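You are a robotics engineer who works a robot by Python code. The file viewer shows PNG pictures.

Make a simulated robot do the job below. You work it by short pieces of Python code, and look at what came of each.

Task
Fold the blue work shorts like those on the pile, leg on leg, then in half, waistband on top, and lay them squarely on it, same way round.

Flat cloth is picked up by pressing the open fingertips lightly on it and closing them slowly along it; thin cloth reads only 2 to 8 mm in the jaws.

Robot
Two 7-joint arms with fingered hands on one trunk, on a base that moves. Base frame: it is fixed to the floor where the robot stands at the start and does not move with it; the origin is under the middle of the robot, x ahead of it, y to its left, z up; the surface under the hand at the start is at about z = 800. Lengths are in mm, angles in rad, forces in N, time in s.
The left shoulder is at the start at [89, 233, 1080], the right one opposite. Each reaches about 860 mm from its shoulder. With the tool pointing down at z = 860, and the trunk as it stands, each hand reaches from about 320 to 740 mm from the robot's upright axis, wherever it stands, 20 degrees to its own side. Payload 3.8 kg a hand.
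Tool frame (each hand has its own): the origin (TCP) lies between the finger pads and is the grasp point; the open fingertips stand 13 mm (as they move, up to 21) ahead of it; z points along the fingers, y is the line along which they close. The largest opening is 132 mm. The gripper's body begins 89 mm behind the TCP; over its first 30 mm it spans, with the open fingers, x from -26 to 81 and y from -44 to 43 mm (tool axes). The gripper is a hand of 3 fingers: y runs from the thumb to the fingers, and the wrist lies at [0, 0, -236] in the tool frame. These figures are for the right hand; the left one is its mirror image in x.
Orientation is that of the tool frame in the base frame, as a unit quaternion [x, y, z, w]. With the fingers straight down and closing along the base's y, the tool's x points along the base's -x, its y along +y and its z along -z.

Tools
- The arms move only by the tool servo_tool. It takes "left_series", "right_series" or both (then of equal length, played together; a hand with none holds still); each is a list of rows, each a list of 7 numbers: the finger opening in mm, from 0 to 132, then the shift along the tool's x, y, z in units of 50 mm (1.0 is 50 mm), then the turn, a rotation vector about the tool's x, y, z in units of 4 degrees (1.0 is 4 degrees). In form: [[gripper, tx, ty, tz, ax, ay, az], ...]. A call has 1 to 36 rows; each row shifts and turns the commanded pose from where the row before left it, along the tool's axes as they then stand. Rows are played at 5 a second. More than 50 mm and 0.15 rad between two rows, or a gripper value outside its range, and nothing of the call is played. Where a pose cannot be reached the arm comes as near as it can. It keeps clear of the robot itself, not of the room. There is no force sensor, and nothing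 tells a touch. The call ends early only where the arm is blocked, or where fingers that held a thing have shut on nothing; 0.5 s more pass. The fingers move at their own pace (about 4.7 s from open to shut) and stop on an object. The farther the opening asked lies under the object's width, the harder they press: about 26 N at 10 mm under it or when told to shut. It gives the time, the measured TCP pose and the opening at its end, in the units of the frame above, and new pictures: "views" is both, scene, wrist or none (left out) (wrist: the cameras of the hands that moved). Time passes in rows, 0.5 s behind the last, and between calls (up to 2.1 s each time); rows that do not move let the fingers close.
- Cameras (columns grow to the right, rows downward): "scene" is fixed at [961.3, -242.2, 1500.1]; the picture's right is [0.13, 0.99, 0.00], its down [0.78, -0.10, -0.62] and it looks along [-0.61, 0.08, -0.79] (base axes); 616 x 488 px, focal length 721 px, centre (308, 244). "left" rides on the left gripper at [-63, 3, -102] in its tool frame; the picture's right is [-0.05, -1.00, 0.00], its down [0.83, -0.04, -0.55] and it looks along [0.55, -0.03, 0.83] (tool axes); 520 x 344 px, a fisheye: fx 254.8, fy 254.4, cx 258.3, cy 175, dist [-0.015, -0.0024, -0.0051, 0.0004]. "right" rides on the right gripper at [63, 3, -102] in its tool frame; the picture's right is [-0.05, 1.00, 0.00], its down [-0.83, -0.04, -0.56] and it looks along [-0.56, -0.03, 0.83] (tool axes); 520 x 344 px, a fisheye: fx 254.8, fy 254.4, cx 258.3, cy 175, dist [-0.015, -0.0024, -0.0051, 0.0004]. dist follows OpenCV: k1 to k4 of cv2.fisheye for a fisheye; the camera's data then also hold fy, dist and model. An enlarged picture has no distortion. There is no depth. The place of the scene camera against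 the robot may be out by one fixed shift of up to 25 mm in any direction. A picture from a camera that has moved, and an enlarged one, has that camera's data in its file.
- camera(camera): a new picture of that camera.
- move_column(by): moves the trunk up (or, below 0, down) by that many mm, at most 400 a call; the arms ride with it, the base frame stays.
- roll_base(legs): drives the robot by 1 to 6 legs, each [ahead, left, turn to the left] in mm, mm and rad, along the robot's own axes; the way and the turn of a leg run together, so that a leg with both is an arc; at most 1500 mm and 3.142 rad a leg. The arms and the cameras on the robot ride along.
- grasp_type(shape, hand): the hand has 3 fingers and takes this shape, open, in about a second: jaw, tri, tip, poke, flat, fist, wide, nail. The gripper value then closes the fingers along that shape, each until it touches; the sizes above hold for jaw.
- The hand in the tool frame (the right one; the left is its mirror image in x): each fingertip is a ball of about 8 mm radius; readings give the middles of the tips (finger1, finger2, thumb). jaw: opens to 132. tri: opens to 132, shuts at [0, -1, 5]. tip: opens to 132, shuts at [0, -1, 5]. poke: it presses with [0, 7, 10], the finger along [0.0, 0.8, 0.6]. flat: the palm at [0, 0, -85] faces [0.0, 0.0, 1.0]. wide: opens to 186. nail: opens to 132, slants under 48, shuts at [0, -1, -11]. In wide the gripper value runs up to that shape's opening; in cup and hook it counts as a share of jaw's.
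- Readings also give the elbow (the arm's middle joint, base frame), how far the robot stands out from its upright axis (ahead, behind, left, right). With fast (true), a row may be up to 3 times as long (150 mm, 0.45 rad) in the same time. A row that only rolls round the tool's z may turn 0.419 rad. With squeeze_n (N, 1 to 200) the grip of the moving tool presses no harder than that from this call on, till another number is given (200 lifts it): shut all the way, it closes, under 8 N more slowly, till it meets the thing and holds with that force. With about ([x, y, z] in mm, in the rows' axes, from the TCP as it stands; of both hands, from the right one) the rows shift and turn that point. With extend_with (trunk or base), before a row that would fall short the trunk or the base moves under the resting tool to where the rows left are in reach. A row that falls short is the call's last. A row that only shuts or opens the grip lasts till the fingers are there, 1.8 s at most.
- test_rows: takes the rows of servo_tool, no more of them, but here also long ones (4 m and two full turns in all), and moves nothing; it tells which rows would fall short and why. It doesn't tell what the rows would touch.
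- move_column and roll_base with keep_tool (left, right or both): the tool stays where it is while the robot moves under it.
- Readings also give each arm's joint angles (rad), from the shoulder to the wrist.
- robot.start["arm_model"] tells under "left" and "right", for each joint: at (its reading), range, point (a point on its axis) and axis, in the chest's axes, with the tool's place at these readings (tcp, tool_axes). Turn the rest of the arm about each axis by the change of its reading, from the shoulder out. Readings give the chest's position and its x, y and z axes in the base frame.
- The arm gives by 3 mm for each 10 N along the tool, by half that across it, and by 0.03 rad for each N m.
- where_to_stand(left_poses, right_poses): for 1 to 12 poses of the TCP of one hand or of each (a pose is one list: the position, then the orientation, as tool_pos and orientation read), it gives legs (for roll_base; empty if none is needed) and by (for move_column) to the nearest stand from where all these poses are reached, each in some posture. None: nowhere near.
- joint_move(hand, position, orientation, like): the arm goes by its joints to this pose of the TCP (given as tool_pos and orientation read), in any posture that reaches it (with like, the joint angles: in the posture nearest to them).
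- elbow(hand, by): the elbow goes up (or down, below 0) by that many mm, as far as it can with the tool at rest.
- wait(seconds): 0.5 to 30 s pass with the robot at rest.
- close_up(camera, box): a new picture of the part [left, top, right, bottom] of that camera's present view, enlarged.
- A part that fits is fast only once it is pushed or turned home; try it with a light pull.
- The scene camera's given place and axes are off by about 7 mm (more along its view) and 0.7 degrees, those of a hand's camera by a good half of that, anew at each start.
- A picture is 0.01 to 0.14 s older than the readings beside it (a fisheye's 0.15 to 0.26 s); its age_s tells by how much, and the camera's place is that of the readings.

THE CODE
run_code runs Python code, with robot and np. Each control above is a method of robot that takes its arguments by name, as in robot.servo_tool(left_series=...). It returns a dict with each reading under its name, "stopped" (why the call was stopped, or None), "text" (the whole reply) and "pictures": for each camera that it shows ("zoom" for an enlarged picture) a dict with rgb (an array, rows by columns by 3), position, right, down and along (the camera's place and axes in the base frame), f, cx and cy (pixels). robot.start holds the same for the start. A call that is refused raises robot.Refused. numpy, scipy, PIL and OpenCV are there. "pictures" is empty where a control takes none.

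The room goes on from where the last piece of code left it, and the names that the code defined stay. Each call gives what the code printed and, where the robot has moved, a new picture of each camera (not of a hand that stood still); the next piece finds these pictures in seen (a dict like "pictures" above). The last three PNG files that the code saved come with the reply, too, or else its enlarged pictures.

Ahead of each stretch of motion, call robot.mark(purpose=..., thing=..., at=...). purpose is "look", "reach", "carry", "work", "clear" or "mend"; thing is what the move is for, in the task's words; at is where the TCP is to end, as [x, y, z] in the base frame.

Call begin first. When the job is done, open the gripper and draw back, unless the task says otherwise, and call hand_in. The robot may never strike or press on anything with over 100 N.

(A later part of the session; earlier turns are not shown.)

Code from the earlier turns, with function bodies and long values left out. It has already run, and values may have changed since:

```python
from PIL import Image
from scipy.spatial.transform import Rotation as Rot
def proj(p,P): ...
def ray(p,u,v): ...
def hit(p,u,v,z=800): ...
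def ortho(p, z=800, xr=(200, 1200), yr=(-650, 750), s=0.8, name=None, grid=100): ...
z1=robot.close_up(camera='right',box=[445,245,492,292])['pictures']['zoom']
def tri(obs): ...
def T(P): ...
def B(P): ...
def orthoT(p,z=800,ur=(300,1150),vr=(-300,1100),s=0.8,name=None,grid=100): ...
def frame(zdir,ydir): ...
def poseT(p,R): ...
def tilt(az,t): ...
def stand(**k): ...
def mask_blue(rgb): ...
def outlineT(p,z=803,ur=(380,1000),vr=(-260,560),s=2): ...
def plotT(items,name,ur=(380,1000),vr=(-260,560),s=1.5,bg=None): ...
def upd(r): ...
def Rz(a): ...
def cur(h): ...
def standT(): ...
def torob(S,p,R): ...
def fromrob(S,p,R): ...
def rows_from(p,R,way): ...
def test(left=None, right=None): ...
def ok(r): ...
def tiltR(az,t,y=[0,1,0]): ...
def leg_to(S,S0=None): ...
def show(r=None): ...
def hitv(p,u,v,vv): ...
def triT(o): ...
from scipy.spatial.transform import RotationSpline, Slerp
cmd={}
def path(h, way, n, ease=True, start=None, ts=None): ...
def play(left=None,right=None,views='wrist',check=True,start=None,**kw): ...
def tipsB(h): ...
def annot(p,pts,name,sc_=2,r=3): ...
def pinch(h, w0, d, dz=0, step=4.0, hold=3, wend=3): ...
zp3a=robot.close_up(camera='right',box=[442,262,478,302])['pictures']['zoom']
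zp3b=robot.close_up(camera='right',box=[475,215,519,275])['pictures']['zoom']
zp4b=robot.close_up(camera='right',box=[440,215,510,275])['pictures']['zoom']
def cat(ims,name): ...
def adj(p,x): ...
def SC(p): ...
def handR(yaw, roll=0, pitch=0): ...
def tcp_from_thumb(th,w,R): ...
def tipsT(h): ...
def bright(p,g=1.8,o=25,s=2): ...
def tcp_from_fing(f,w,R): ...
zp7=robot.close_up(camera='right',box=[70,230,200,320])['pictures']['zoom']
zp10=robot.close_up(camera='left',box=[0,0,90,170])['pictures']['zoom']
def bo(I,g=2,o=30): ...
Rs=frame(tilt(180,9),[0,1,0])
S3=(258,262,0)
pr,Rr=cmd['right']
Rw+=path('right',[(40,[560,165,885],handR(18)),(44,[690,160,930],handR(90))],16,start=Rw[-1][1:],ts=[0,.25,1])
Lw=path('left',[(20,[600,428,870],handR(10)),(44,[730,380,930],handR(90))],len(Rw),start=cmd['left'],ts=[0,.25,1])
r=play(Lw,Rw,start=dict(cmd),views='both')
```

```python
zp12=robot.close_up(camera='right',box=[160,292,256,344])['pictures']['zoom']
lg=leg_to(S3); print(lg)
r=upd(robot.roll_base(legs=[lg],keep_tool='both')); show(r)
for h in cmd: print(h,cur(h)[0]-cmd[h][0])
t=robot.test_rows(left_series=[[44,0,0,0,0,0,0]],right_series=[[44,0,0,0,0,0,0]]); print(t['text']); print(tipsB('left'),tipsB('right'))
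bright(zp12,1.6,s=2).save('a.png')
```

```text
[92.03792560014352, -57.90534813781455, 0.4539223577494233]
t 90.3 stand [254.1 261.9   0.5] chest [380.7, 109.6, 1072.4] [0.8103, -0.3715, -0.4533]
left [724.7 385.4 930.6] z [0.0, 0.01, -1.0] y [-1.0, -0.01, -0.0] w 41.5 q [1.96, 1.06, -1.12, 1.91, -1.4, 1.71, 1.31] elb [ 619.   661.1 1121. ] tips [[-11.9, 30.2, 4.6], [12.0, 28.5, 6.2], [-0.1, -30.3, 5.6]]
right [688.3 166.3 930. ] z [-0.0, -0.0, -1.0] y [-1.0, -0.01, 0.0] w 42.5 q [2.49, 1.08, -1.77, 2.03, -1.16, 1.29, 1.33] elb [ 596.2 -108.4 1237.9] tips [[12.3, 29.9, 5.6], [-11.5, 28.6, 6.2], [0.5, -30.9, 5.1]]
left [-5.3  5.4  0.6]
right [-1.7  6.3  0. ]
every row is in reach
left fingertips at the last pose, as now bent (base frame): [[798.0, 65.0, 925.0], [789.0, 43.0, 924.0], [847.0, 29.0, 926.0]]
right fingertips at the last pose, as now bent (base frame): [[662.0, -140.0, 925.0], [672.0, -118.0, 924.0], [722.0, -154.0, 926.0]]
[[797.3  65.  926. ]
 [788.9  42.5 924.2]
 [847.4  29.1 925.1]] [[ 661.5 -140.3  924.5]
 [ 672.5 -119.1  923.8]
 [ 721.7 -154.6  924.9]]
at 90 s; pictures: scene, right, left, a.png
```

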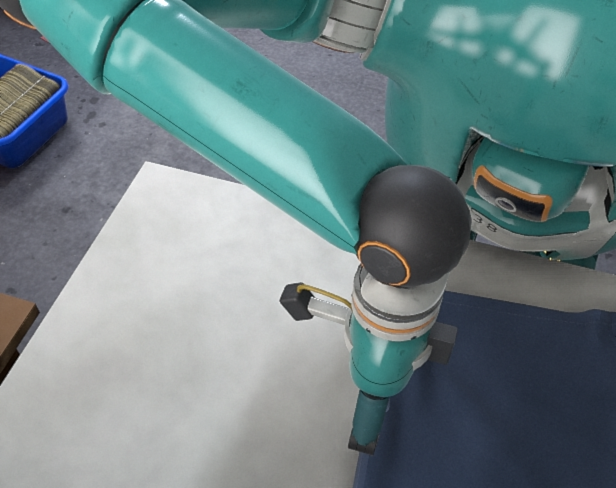

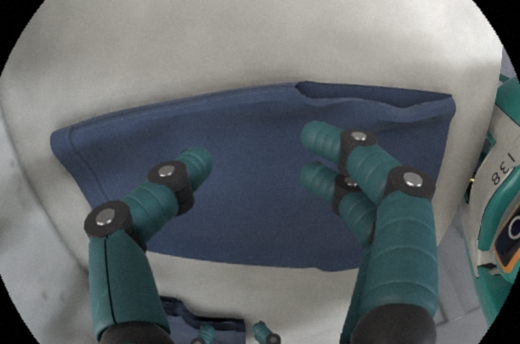

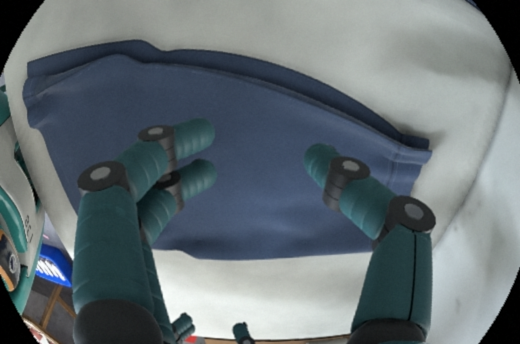

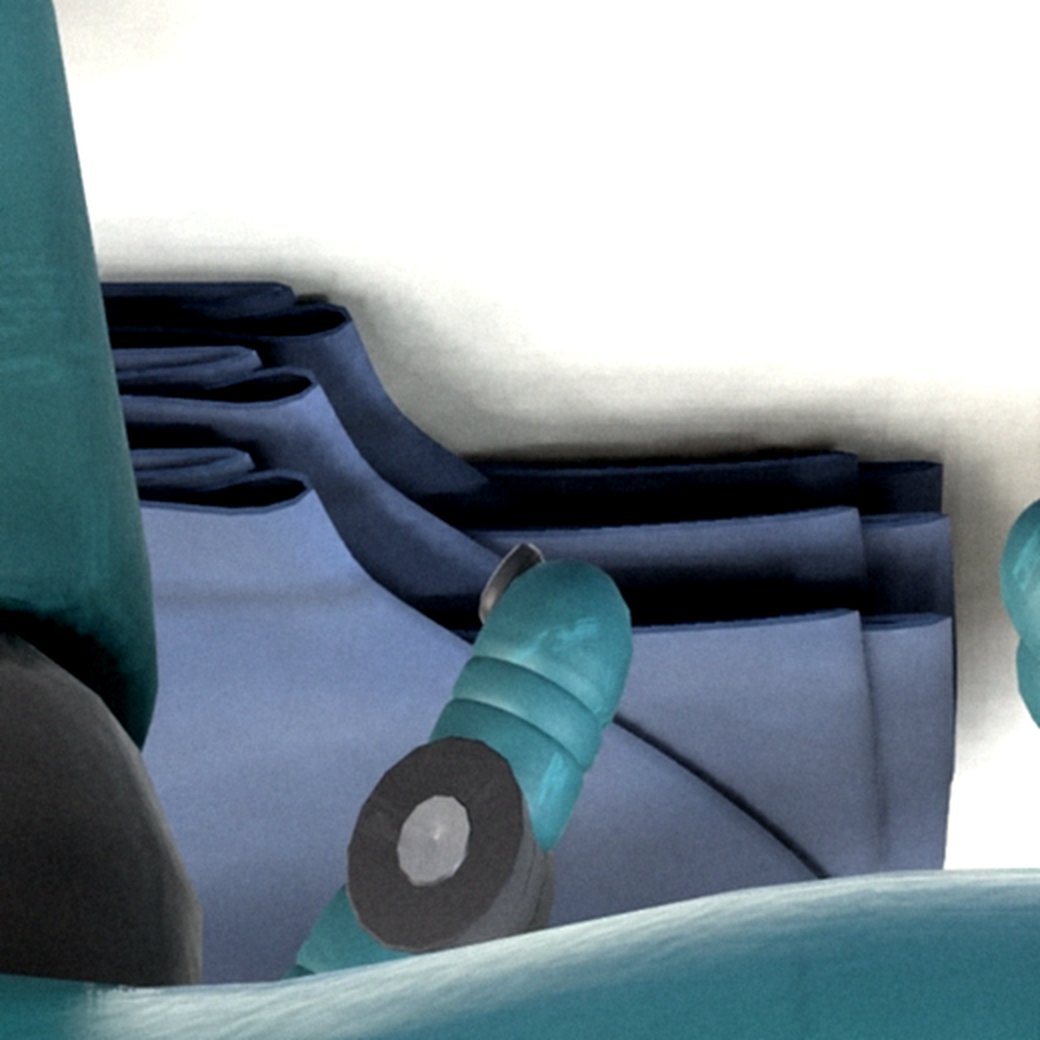

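```python
for h in cmd: cmd[h]=cur(h)
Rw=path('right',[(44,[860,190,900],handR(91,1)),(44,[910,196,866],handR(93,2.5))],11,start=cmd['right'])
Lw=path('left',[(44,[860,347,900],handR(91,1)),(44,[900,335,866],handR(93,2.5))],11,start=cmd['left'])
r=play(Lw,Rw,start=dict(cmd),views='wrist')
if r:
    R13,L13=r['pictures']['right'],r['pictures']['left']
    zr13=robot.close_up(camera='right',box=[140,40,380,260])['pictures']['zoom']
    zl13=robot.close_up(camera='left',box=[140,40,380,260])['pictures']['zoom']
    ims=[]
    for h,z in (('left',zl13),('right',zr13)):
        t=tipsB(h); g=t.copy(); g[:,2]=804
        annot(dict(z,rgb=np.array(bright(z,1.6,s=1))),[(t,'red'),(g,'yellow')],'t.png'); ims.append(Image.open('t.png').resize((800,800)).copy())
    cat(ims,'a.png')
    kw=dict(ur=(800,1000),vr=(130,410),s=3,grid=20)
    cat([bo(orthoT(p_,z=805,**kw),1.6) for p_ in (L13,R13)],'b.png')
```

```text
left err [-0.8  0.3  0.3]
right err [-0.7  0.3  0.1]
t 92.9 stand [254.2 261.9   0.5] chest [380.7, 109.9, 1072.7] [0.8106, -0.3716, -0.4526]
left [899.2 335.3 866.3] z [-0.04, -0.0, -1.0] y [-1.0, -0.05, 0.04] w 41.5 q [2.0, 0.56, -1.24, 0.85, -1.57, 1.66, 0.77] elb [ 666.9  509.9 1087.1] tips [[-11.9, 30.2, 4.6], [12.0, 28.5, 6.2], [-0.1, -30.3, 5.6]]
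right [909.3 196.3 866.1] z [-0.04, -0.0, -1.0] y [-1.0, -0.05, 0.04] w 42.5 q [2.19, 0.53, -1.75, 0.76, -1.12, 1.47, 0.59] elb [ 666.7   40.7 1131. ] tips [[12.3, 29.9, 5.6], [-11.5, 28.6, 6.2], [0.5, -30.9, 5.1]]
at 93 s; pictures: scene, right, left, t.png, a.png, b.png
```

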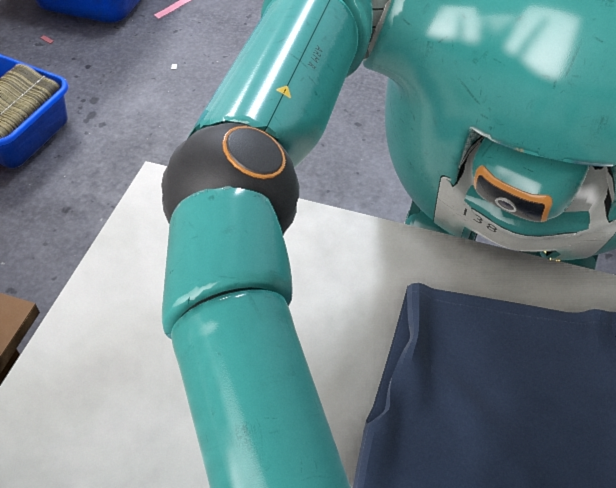

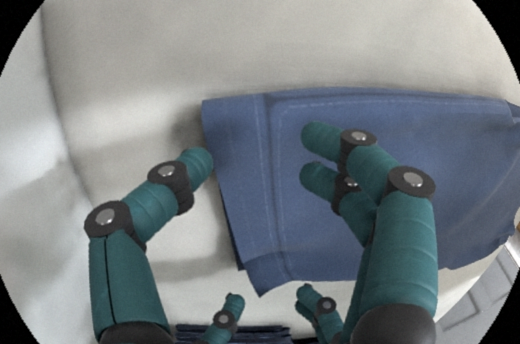

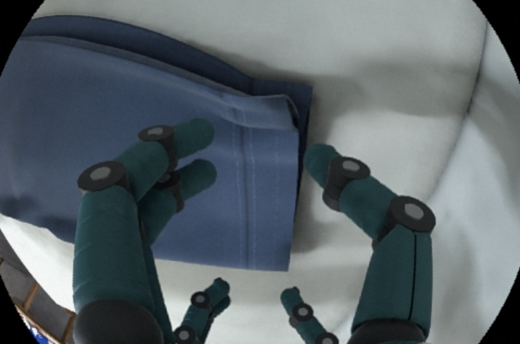

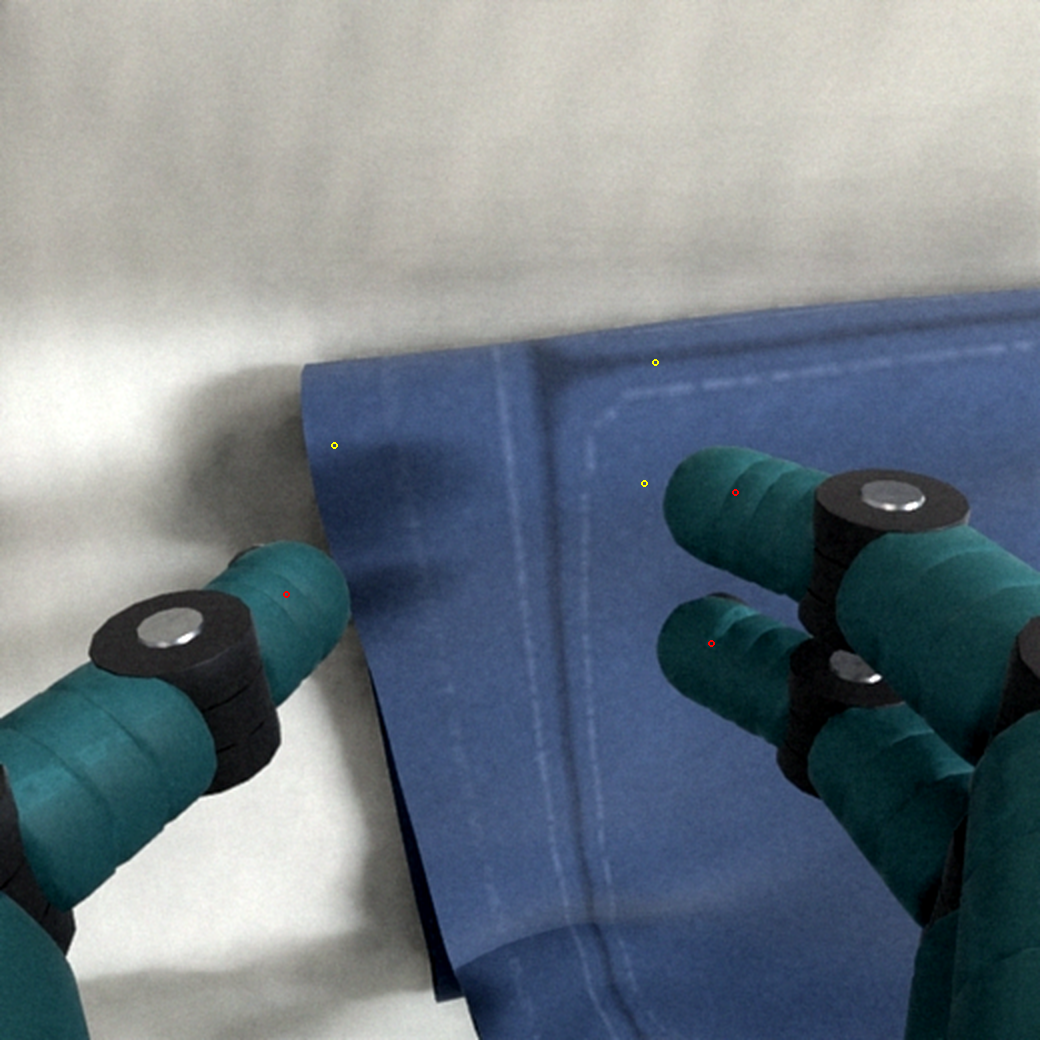

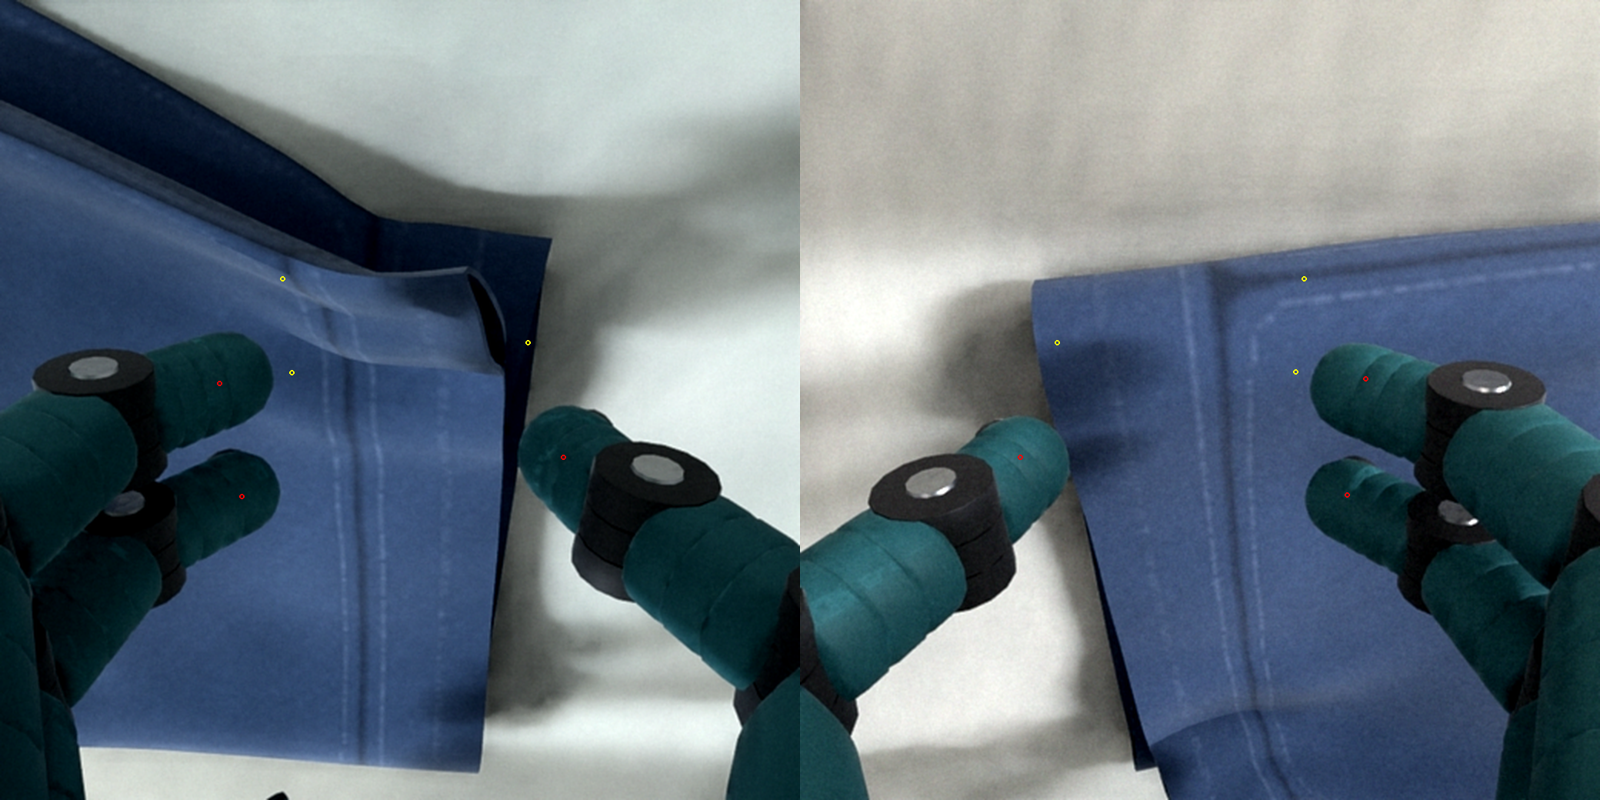

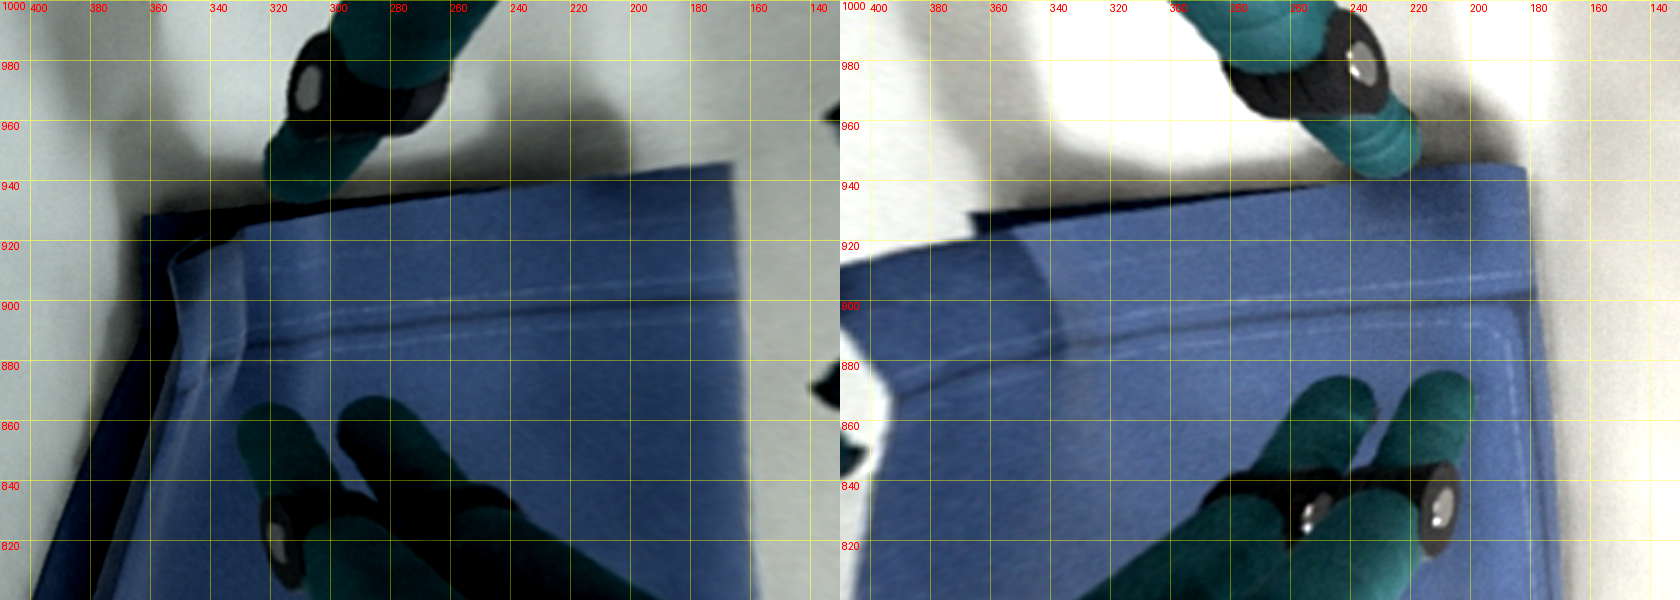

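```python
def gather(h,p0,R,w0,w1,n_down=7,sink=2.5,step=4,hover=22,frac=0.5):
    y=R[:,1].copy(); y[2]=0; y/=np.linalg.norm(y)
    W=path(h,[(w0,p0+[0,0,hover],R),(w0,p0,R)],n_down,start=cmd[h])+[(w0,p0,R)]
    for w in np.arange(w0-step,w1-0.1,-step): W.append((w,p0+y*(w0-w)*frac+[0,0,-sink*min(1,(w0-w)/12)],R))
    return W
Rg=handR(96,2.2)
pL=tcp_from_thumb([925,323,0],40,Rg); pL[2]=811.8
pR=tcp_from_thumb([941,206,0],40,Rg); pR[2]=812.6
print(pL,pR)
r=play(gather('left',pL,Rg,40,20),gather('right',pR,Rg,40,20),start=dict(cmd),squeeze_n=12)
def both(box=[160,50,360,250],g=1.7):
    a=robot.close_up(camera='left',box=box)['pictures']['zoom']; b=robot.close_up(camera='right',box=box)['pictures']['zoom']
    cat([bright(a,g,s=1.5),bright(b,g,s=1.5)],'a.png'); return a,b
if r: print(tipsT('left'),tipsT('right')); both()
```

```text
[896.3 320.  811.8] [912.3 203.  812.6]
left err [-0.5 -1.   3.9]
right err [-1.8  1.1  5.3]
t 96.0 stand [254.2 261.9   0.5] chest [379.4, 110.7, 1072.8] [0.8112, -0.372, -0.4513]
left [885.9 317.9 813.2] z [-0.03, -0.01, -1.0] y [-0.99, -0.1, 0.03] w 18.4 q [1.92, 0.54, -1.26, 0.93, -1.6, 1.57, 0.89] elb [ 666.3  511.  1058.1] tips [[-12.6, 13.3, 2.9], [11.4, 14.4, 4.1], [-0.2, -11.8, 1.8]]
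right [900.6 203.  815.4] z [-0.04, -0.0, -1.0] y [-0.99, -0.1, 0.04] w 20.1 q [2.12, 0.52, -1.76, 0.82, -1.16, 1.37, 0.59] elb [ 669.3   37.5 1107.1] tips [[12.8, 14.3, 2.8], [-11.8, 13.3, 3.1], [-0.2, -12.2, 1.3]]
[[871.3 329.1 810.7]
 [872.6 305.1 809.6]
 [897.5 319.3 811. ]] [[887.6 188.8 813.1]
 [886.1 213.4 812.8]
 [912.7 204.5 813.6]]
at 96 s; pictures: scene, right, left, a.png
```

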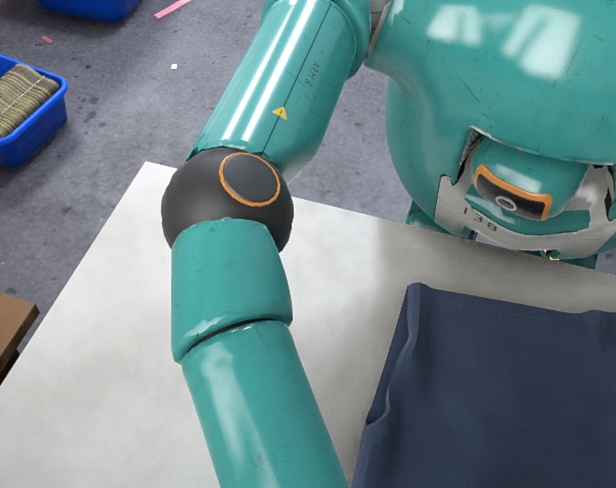

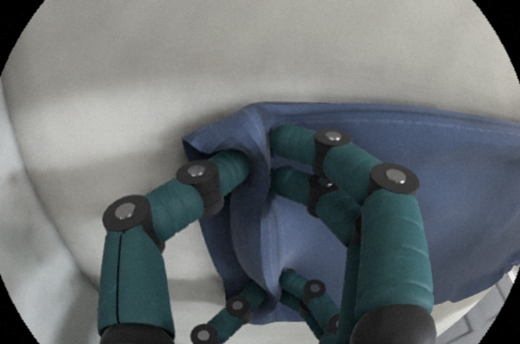

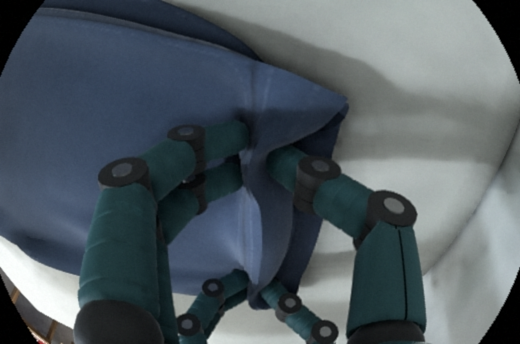

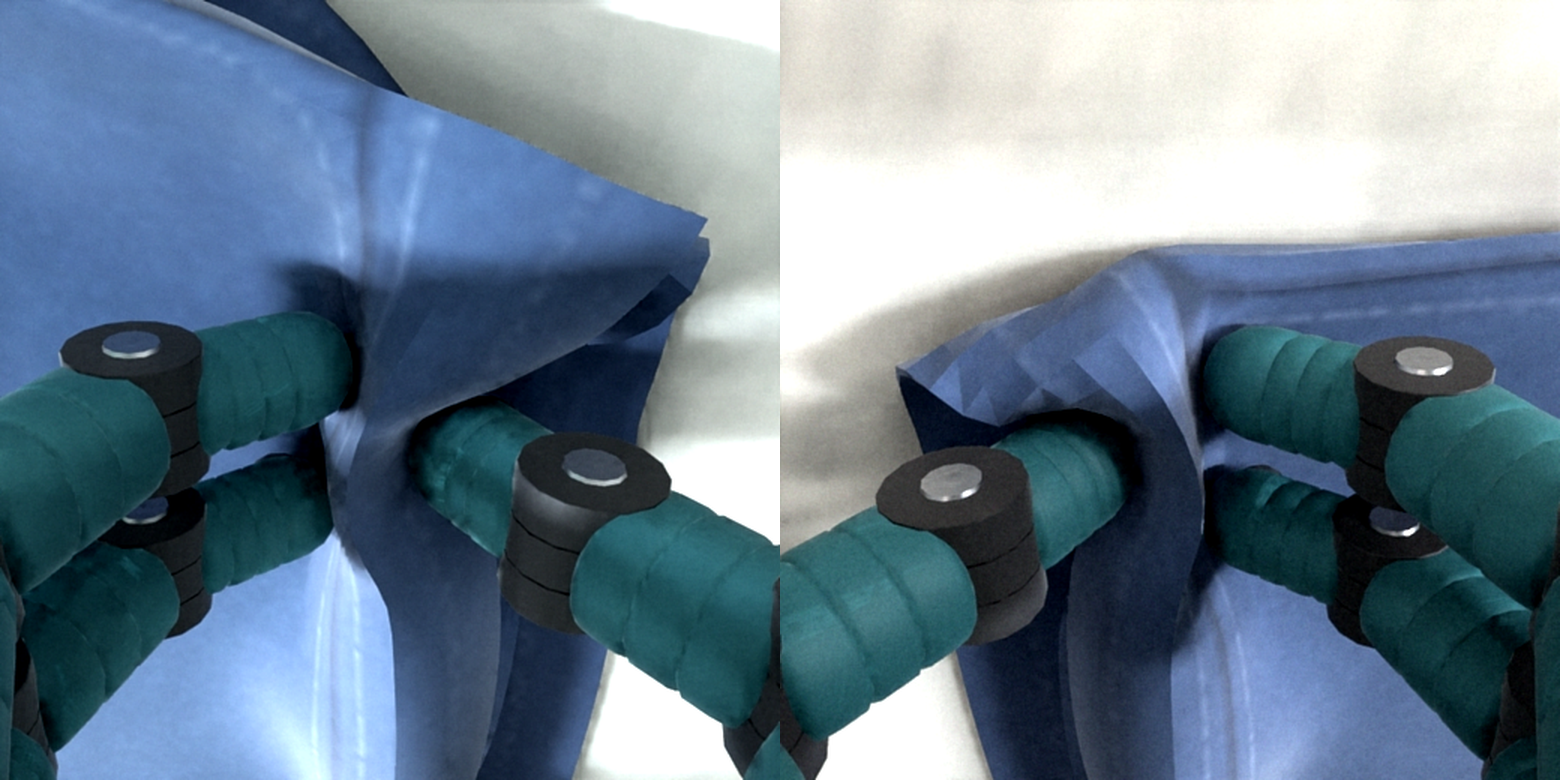

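```python
robot.mark(purpose='mend',thing='blue work shorts, lower layer of the waistband',at=B([885,320,812]).tolist())
def regather(h,f,yaw,w0,z0,roll=4.6,w1=22):
    p,R=cmd[h]; R2=handR(yaw,roll); W=[]
    sl=Slerp([0,1],Rot.from_matrix([R,R2]))
    n=7
    for i in range(1,n+1):
        s=i/n; w=20+(w0-20)*s; Rr=sl(s).as_matrix(); q=tcp_from_fing([f[0],f[1],0],w,Rr); q[2]=z0+9*min(1,i/1.5); W.append((w,q,Rr))
    q=tcp_from_fing([f[0],f[1],0],w0,R2); q[2]=z0
    W+=[(w0,q+[0,0,4],R2),(w0,q,R2),(w0,q,R2)]
    y=R2[:,1].copy(); y[2]=0
    for w in np.linspace(w0-4,w1,8): W.append((w,q+y*(w0-w)*0.5+[0,0,-2.5*min(1,(w0-w)/14)],R2))
    return W
r=play(regather('left',(870,318),101,55,810.5),regather('right',(885,201),96.5,54,812.0),start=dict(cmd),squeeze_n=12)
if r: print(tipsT('left'),tipsT('right')); both()
```

```text
left err [-0.6 -0.2  4.1]
right err [-1.2  0.7  5.8]
t 100.3 stand [254.2 261.9   0.5] chest [379.4, 110.7, 1072.7] [0.8112, -0.3719, -0.4513]
left [888.4 321.5 812.1] z [-0.08, -0.02, -1.0] y [-0.98, -0.19, 0.08] w 19.7 q [1.93, 0.51, -1.25, 0.83, -1.57, 1.59, 0.91] elb [ 665.4  500.6 1057.1] tips [[-12.6, 15.3, 4.5], [11.4, 15.8, 4.0], [-0.1, -15.9, 2.8]]
right [903.  203.9 815.3] z [-0.08, -0.01, -1.0] y [-0.99, -0.11, 0.08] w 20.1 q [2.1, 0.46, -1.74, 0.68, -1.14, 1.44, 0.51] elb [ 668.8   55.  1097. ] tips [[12.6, 14.7, 4.6], [-11.7, 13.6, 2.6], [-0.1, -14.4, 1.2]]
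[[870.7 331.  808.8]
 [874.8 307.3 809.5]
 [903.7 324.5 808. ]] [[889.5 189.7 811.9]
 [888.  214.  813.8]
 [917.1 205.6 812.9]]
at 100 s; pictures: scene, left, a.png
```

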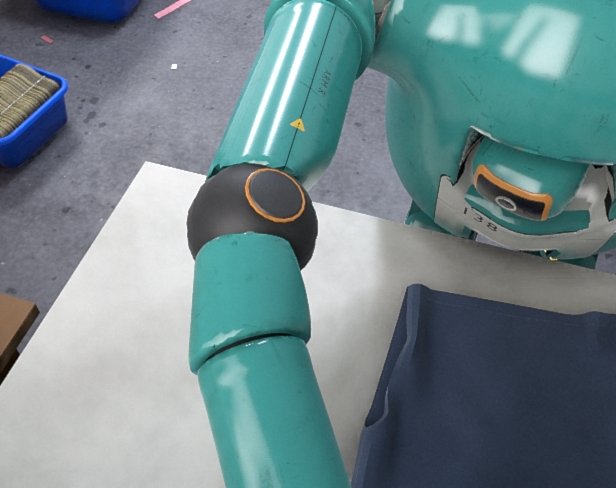

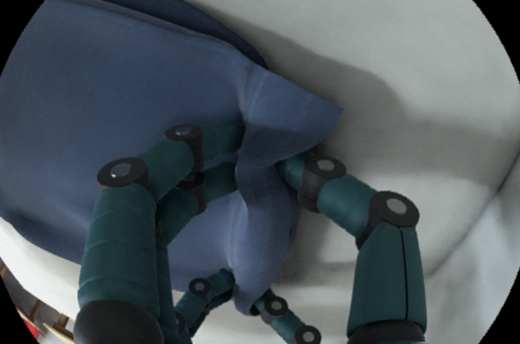

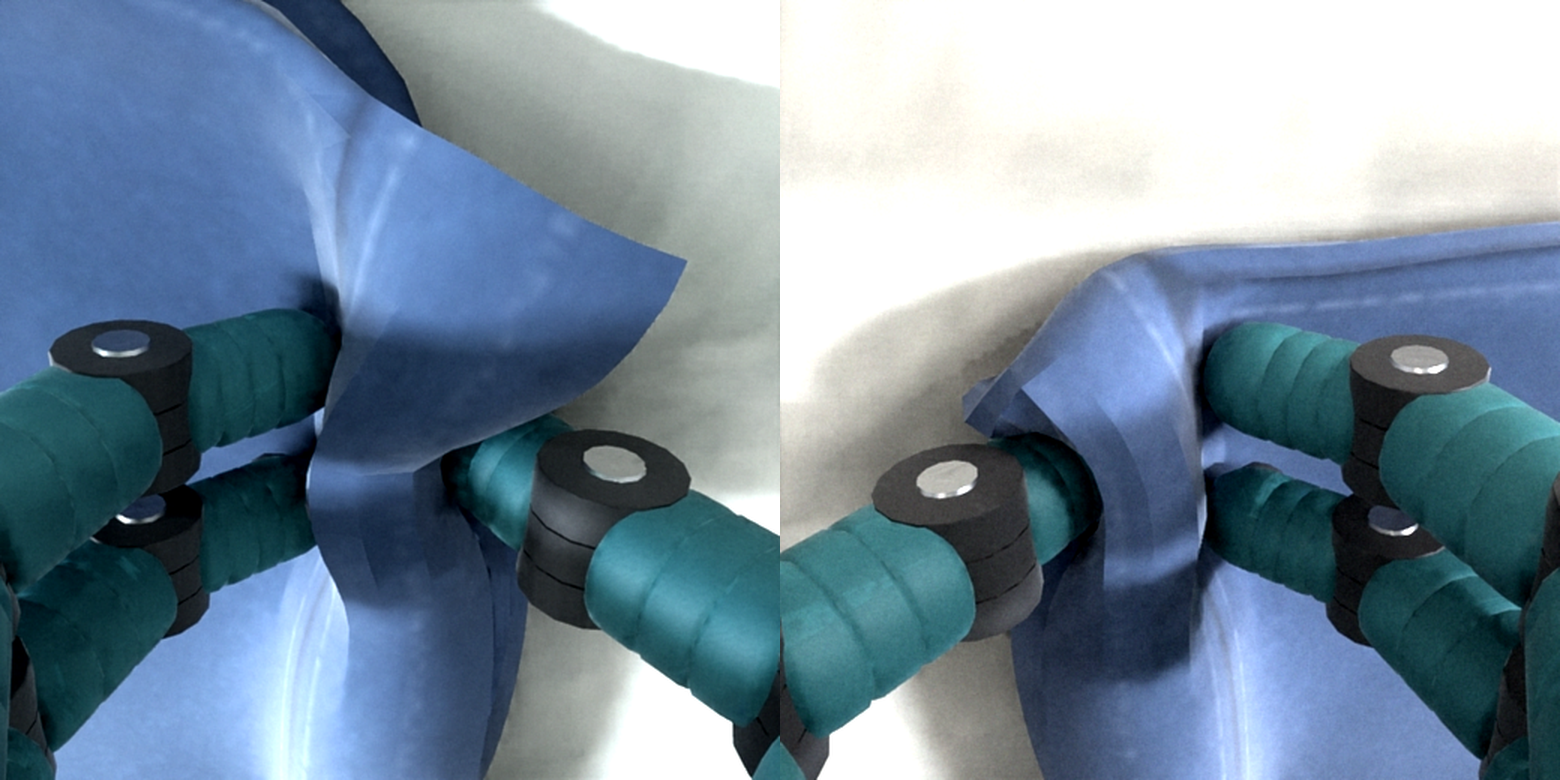

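```python
def shut(h,w,n=5,shift=6):
    p,R=cmd[h]; y=R[:,1].copy(); y[2]=0
    W=[(w-4.5,p+y*2,R)]
    if w-9>=12.5: W.append((w-9,p+y*4,R))
    return W+[(0,p+y*shift+[0,0,0.5],R)]*(n+2-len(W))
r=play(shut('left',22),shut('right',22),start=dict(cmd),squeeze_n=15)
if r: print(tipsT('left'),tipsT('right')); both()
```

```text
left err [-0.2 -0.5  3.5]
right err [0.3 1.1 5.4]
t 101.9 stand [254.2 261.9   0.5] chest [379.9, 110.6, 1072.7] [0.8109, -0.3718, -0.4519]
left [882.9 320.1 812. ] z [-0.08, -0.02, -1.0] y [-0.98, -0.18, 0.08] w 16.0 q [1.92, 0.52, -1.25, 0.88, -1.57, 1.59, 0.94] elb [ 665.6  507.4 1057. ] tips [[-12.3, 11.7, 3.6], [11.5, 11.3, 2.5], [-0.5, -11.4, 2.5]]
right [898.6 203.6 815.4] z [-0.07, -0.01, -1.0] y [-0.99, -0.11, 0.07] w 13.6 q [2.11, 0.5, -1.74, 0.76, -1.14, 1.42, 0.55] elb [ 670.    45.3 1102. ] tips [[12.5, 10.1, 4.1], [-11.8, 8.1, 3.4], [0.6, -10.4, 1.5]]
[[868.9 329.9 809.3]
 [873.8 306.6 810.5]
 [893.8 322.6 808.6]] [[889.7 190.  812.1]
 [889.  214.4 812.6]
 [908.8 204.2 813.1]]
at 102 s; pictures: scene, right, left, a.png
```

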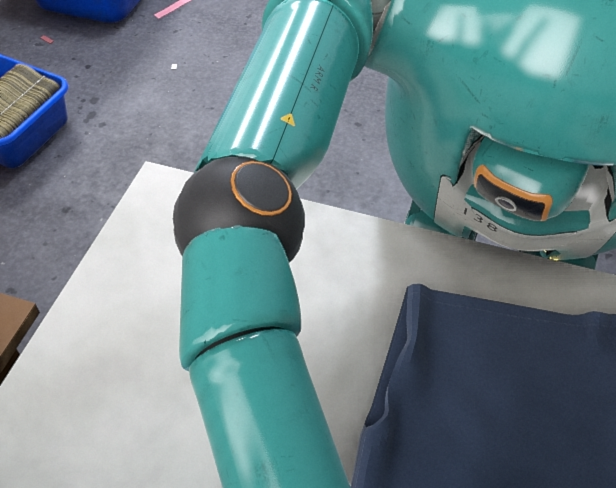

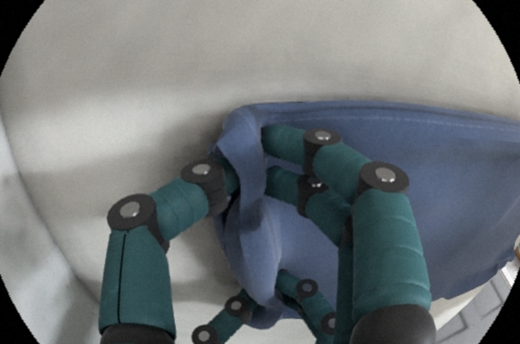

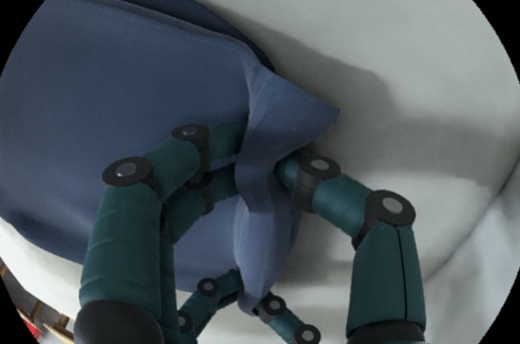

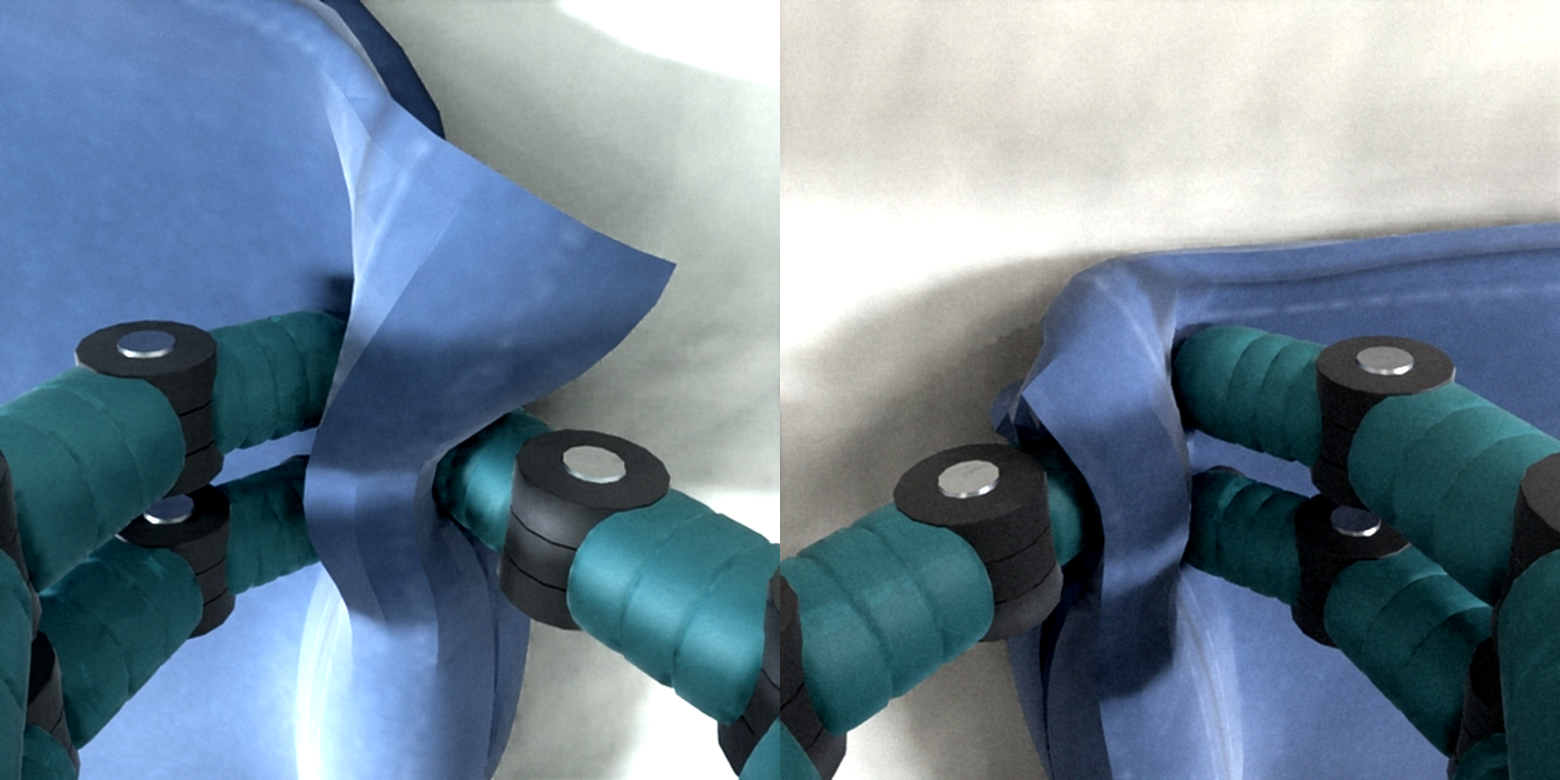

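```python
robot.mark(purpose='work',thing='blue work shorts: fold in half, waistband onto the hems',at=B([480,222,830]).tolist())
ax=np.array([np.cos(np.radians(5.3)),np.sin(np.radians(5.3)),0]); Z=np.array([0,0,1.])
PL0=np.array([883,320,812.]); PR0=np.array([898,203.5,814.])
Rf=handR(96,0)
def fw(P0,lst): return [(0,P0-ax*s+Z*h,Rf) for s,h in lst]
lst=[(55,72),(112,132),(158,175)]
Lw=path('left',fw(PL0,lst),15,start=cmd['left']); Rw=path('right',fw(PR0,lst),15,start=cmd['right'])
r=play(Lw,Rw,start=dict(cmd),views='both')
if r:
    a=robot.close_up(camera='left',box=[60,10,400,300])['pictures']['zoom']; b=robot.close_up(camera='right',box=[120,10,460,300])['pictures']['zoom']
    cat([bright(a,1.6,s=1.5),bright(b,1.6,s=1.5)],'a.png')
```

```text
left err [-0.   0.3 -0.8]
right err [-0.8 -0.1 -0.6]
t 105.5 stand [254.2 261.9   0.5] chest [380.8, 110.2, 1072.8] [0.8106, -0.3716, -0.4525]
left [725.7 305.7 986.2] z [-0.0, -0.0, -1.0] y [-0.99, -0.1, 0.0] w 10.5 q [2.16, 0.85, -1.17, 1.72, -1.31, 1.75, 1.49] elb [ 643.7  587.5 1161. ] tips [[-12.1, 11.0, 3.2], [11.8, 11.0, 4.6], [0.5, -11.3, 3.6]]
right [739.9 188.8 988.4] z [-0.0, 0.0, -1.0] y [-0.99, -0.11, 0.0] w 8.2 q [2.52, 0.98, -1.71, 1.73, -1.06, 1.44, 1.08] elb [ 605.1  -77.7 1249.2] tips [[12.2, 7.8, 4.2], [-11.8, 8.1, 3.4], [-0.1, -9.5, 1.7]]
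at 106 s; pictures: scene, right, left, a.png
```

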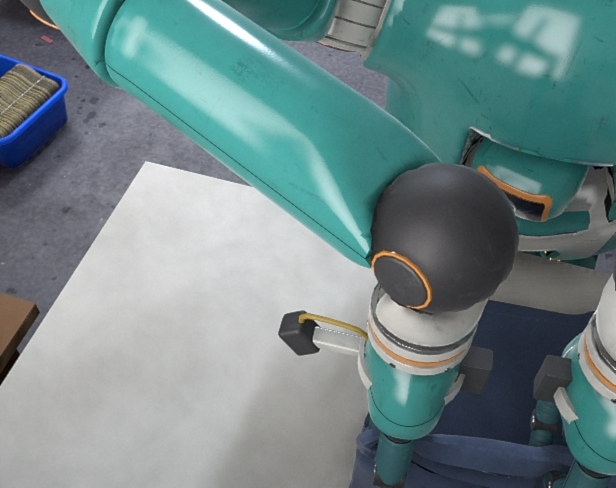

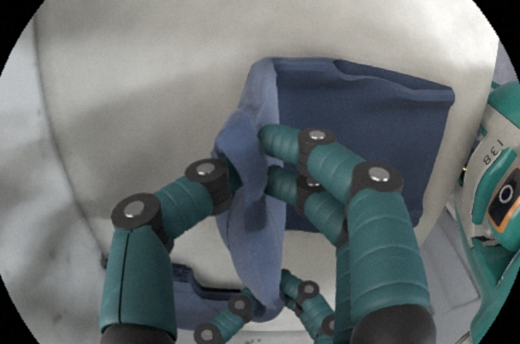

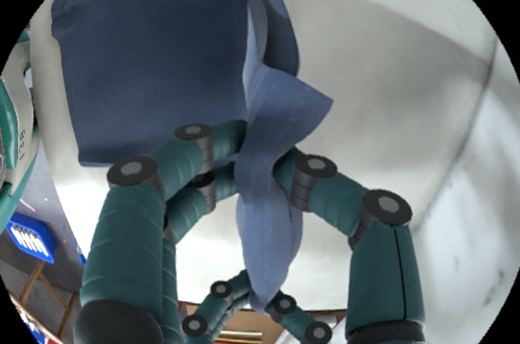

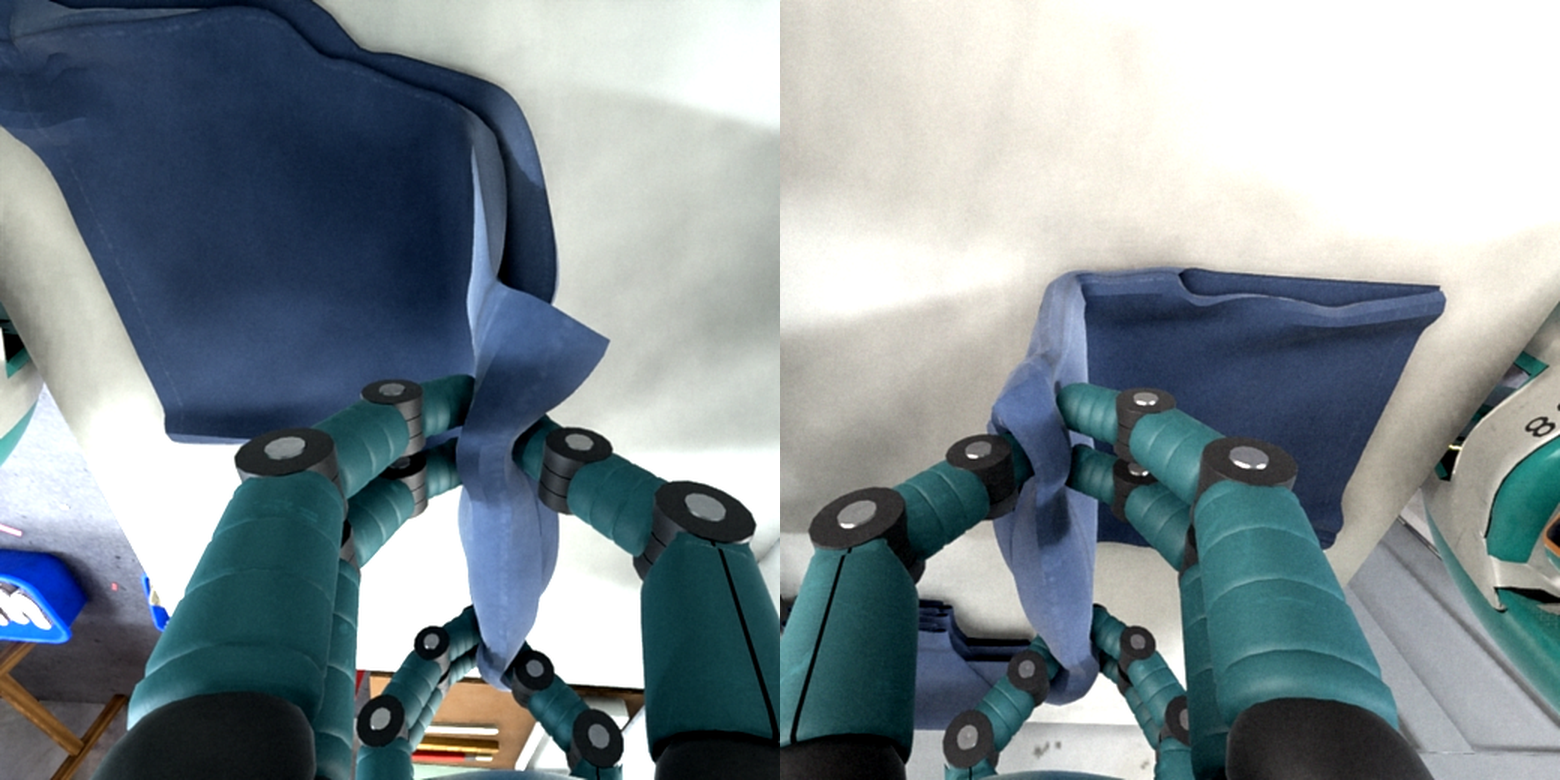

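```python
def ride(S,**k):
    Sa=standT(); r=upd(robot.roll_base(legs=[leg_to(S)],**k)); Sb=standT()
    for h in cmd: cmd[h]=cur(h)
    show(r); return r
r=ride(standT()+[-110*ax[0],-110*ax[1],0])
R14,L14=r['pictures']['right'],r['pictures']['left']
kw=dict(ur=(380,800),vr=(100,500),s=1.8,grid=50)
cat([bo(orthoT(p_,z=804,**kw),1.5) for p_ in (L14,R14)],'a.png')
```

```text
t 107.2 stand [146.7 247.2   0.5] chest [277.1, 147.1, 1073.0] [0.8104, -0.3733, -0.4517]
left [615.9 294.9 986.7] z [0.0, 0.0, -1.0] y [-0.99, -0.1, 0.0] w 10.5 q [2.16, 0.85, -1.17, 1.72, -1.31, 1.75, 1.49] elb [ 534.7  576.3 1161. ] tips [[-12.1, 11.0, 3.2], [11.8, 11.0, 4.6], [0.5, -11.3, 3.6]]
right [630.1 177.7 989. ] z [-0.0, 0.0, -1.0] y [-0.99, -0.1, 0.0] w 8.2 q [2.52, 0.98, -1.71, 1.73, -1.06, 1.44, 1.08] elb [ 495.1  -88.2 1249. ] tips [[12.2, 7.8, 4.2], [-11.8, 8.1, 3.4], [-0.1, -9.5, 1.7]]
Traceback (most recent call last):
  File "code75", line 7, in <module>
    R14,L14=r['pictures']['right'],r['pictures']['left']
            ~~~~~~~~~~~~~^^^^^^^^^
KeyError: 'right'
at 107 s; pictures: scene, right, left
```

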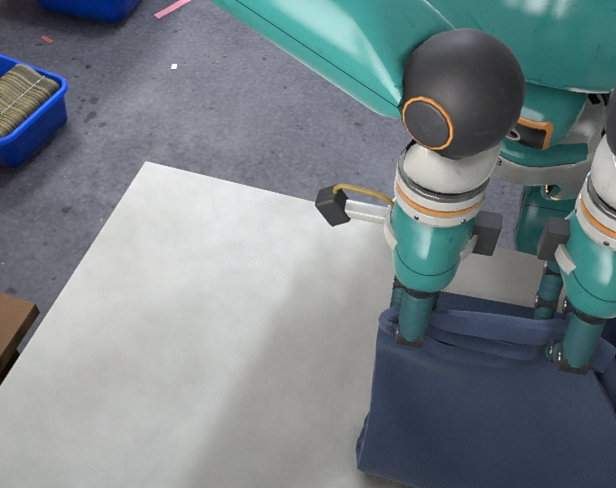

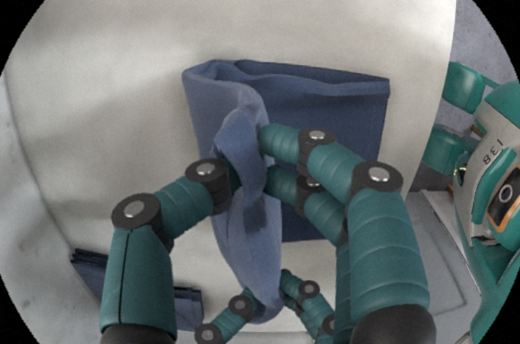

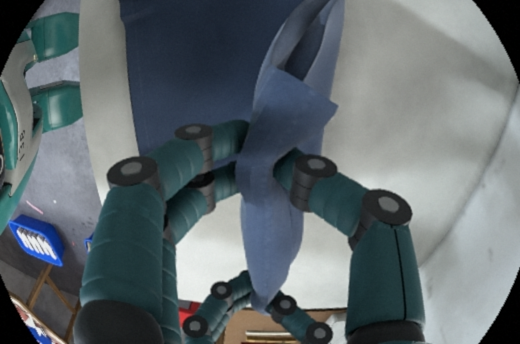

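```python
R14,L14=seen['right'],seen['left']
kw=dict(ur=(380,800),vr=(100,500),s=1.8,grid=50)
cat([bo(orthoT(p_,z=804,**kw),1.5) for p_ in (L14,R14)],'b.png')
lst=[(330,122),(382,62),(404,20)]
Lw=path('left',fw(PL0,lst),15,start=cmd['left']); Rw=path('right',fw(PR0,lst),15,start=cmd['right'])
r=play(Lw,Rw,start=dict(cmd),views='both')
if r:
    R15,L15,S15=r['pictures']['right'],r['pictures']['left'],SC(r['pictures']['scene'])
    a=robot.close_up(camera='left',box=[140,10,480,300])['pictures']['zoom']; b=robot.close_up(camera='right',box=[40,10,380,300])['pictures']['zoom']
    cat([bright(a,1.6,s=1.5),bright(b,1.6,s=1.5)],'a.png')
    cat([bo(orthoT(p_,z=808,**kw),1.5) for p_ in (S15,L15,R15)],'c.png')
```

```text
left err [-0.2 -0.3 -0.1]
right err [-0.4  0.4  0.3]
t 111.5 stand [146.3 247.2   0.5] chest [277.4, 147.0, 1073.4] [0.8103, -0.3733, -0.4517]
left [480.6 282.4 831.9] z [-0.0, 0.0, -1.0] y [-0.99, -0.1, 0.0] w 10.9 q [1.94, 0.78, -1.33, 2.25, -1.58, 1.52, 1.99] elb [ 545.1  573.6 1085.1] tips [[-12.1, 11.0, 3.2], [11.8, 11.0, 4.6], [0.5, -11.3, 3.6]]
right [495.3 166.5 834.3] z [-0.0, 0.0, -1.0] y [-0.99, -0.1, 0.0] w 8.2 q [2.37, 0.99, -1.85, 2.33, -1.45, 1.08, 1.64] elb [ 513.4  -98.5 1207.1] tips [[11.5, 9.2, 3.7], [-11.8, 8.1, 3.4], [-0.1, -9.5, 1.7]]
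at 112 s; pictures: scene, right, left, b.png, a.png
```

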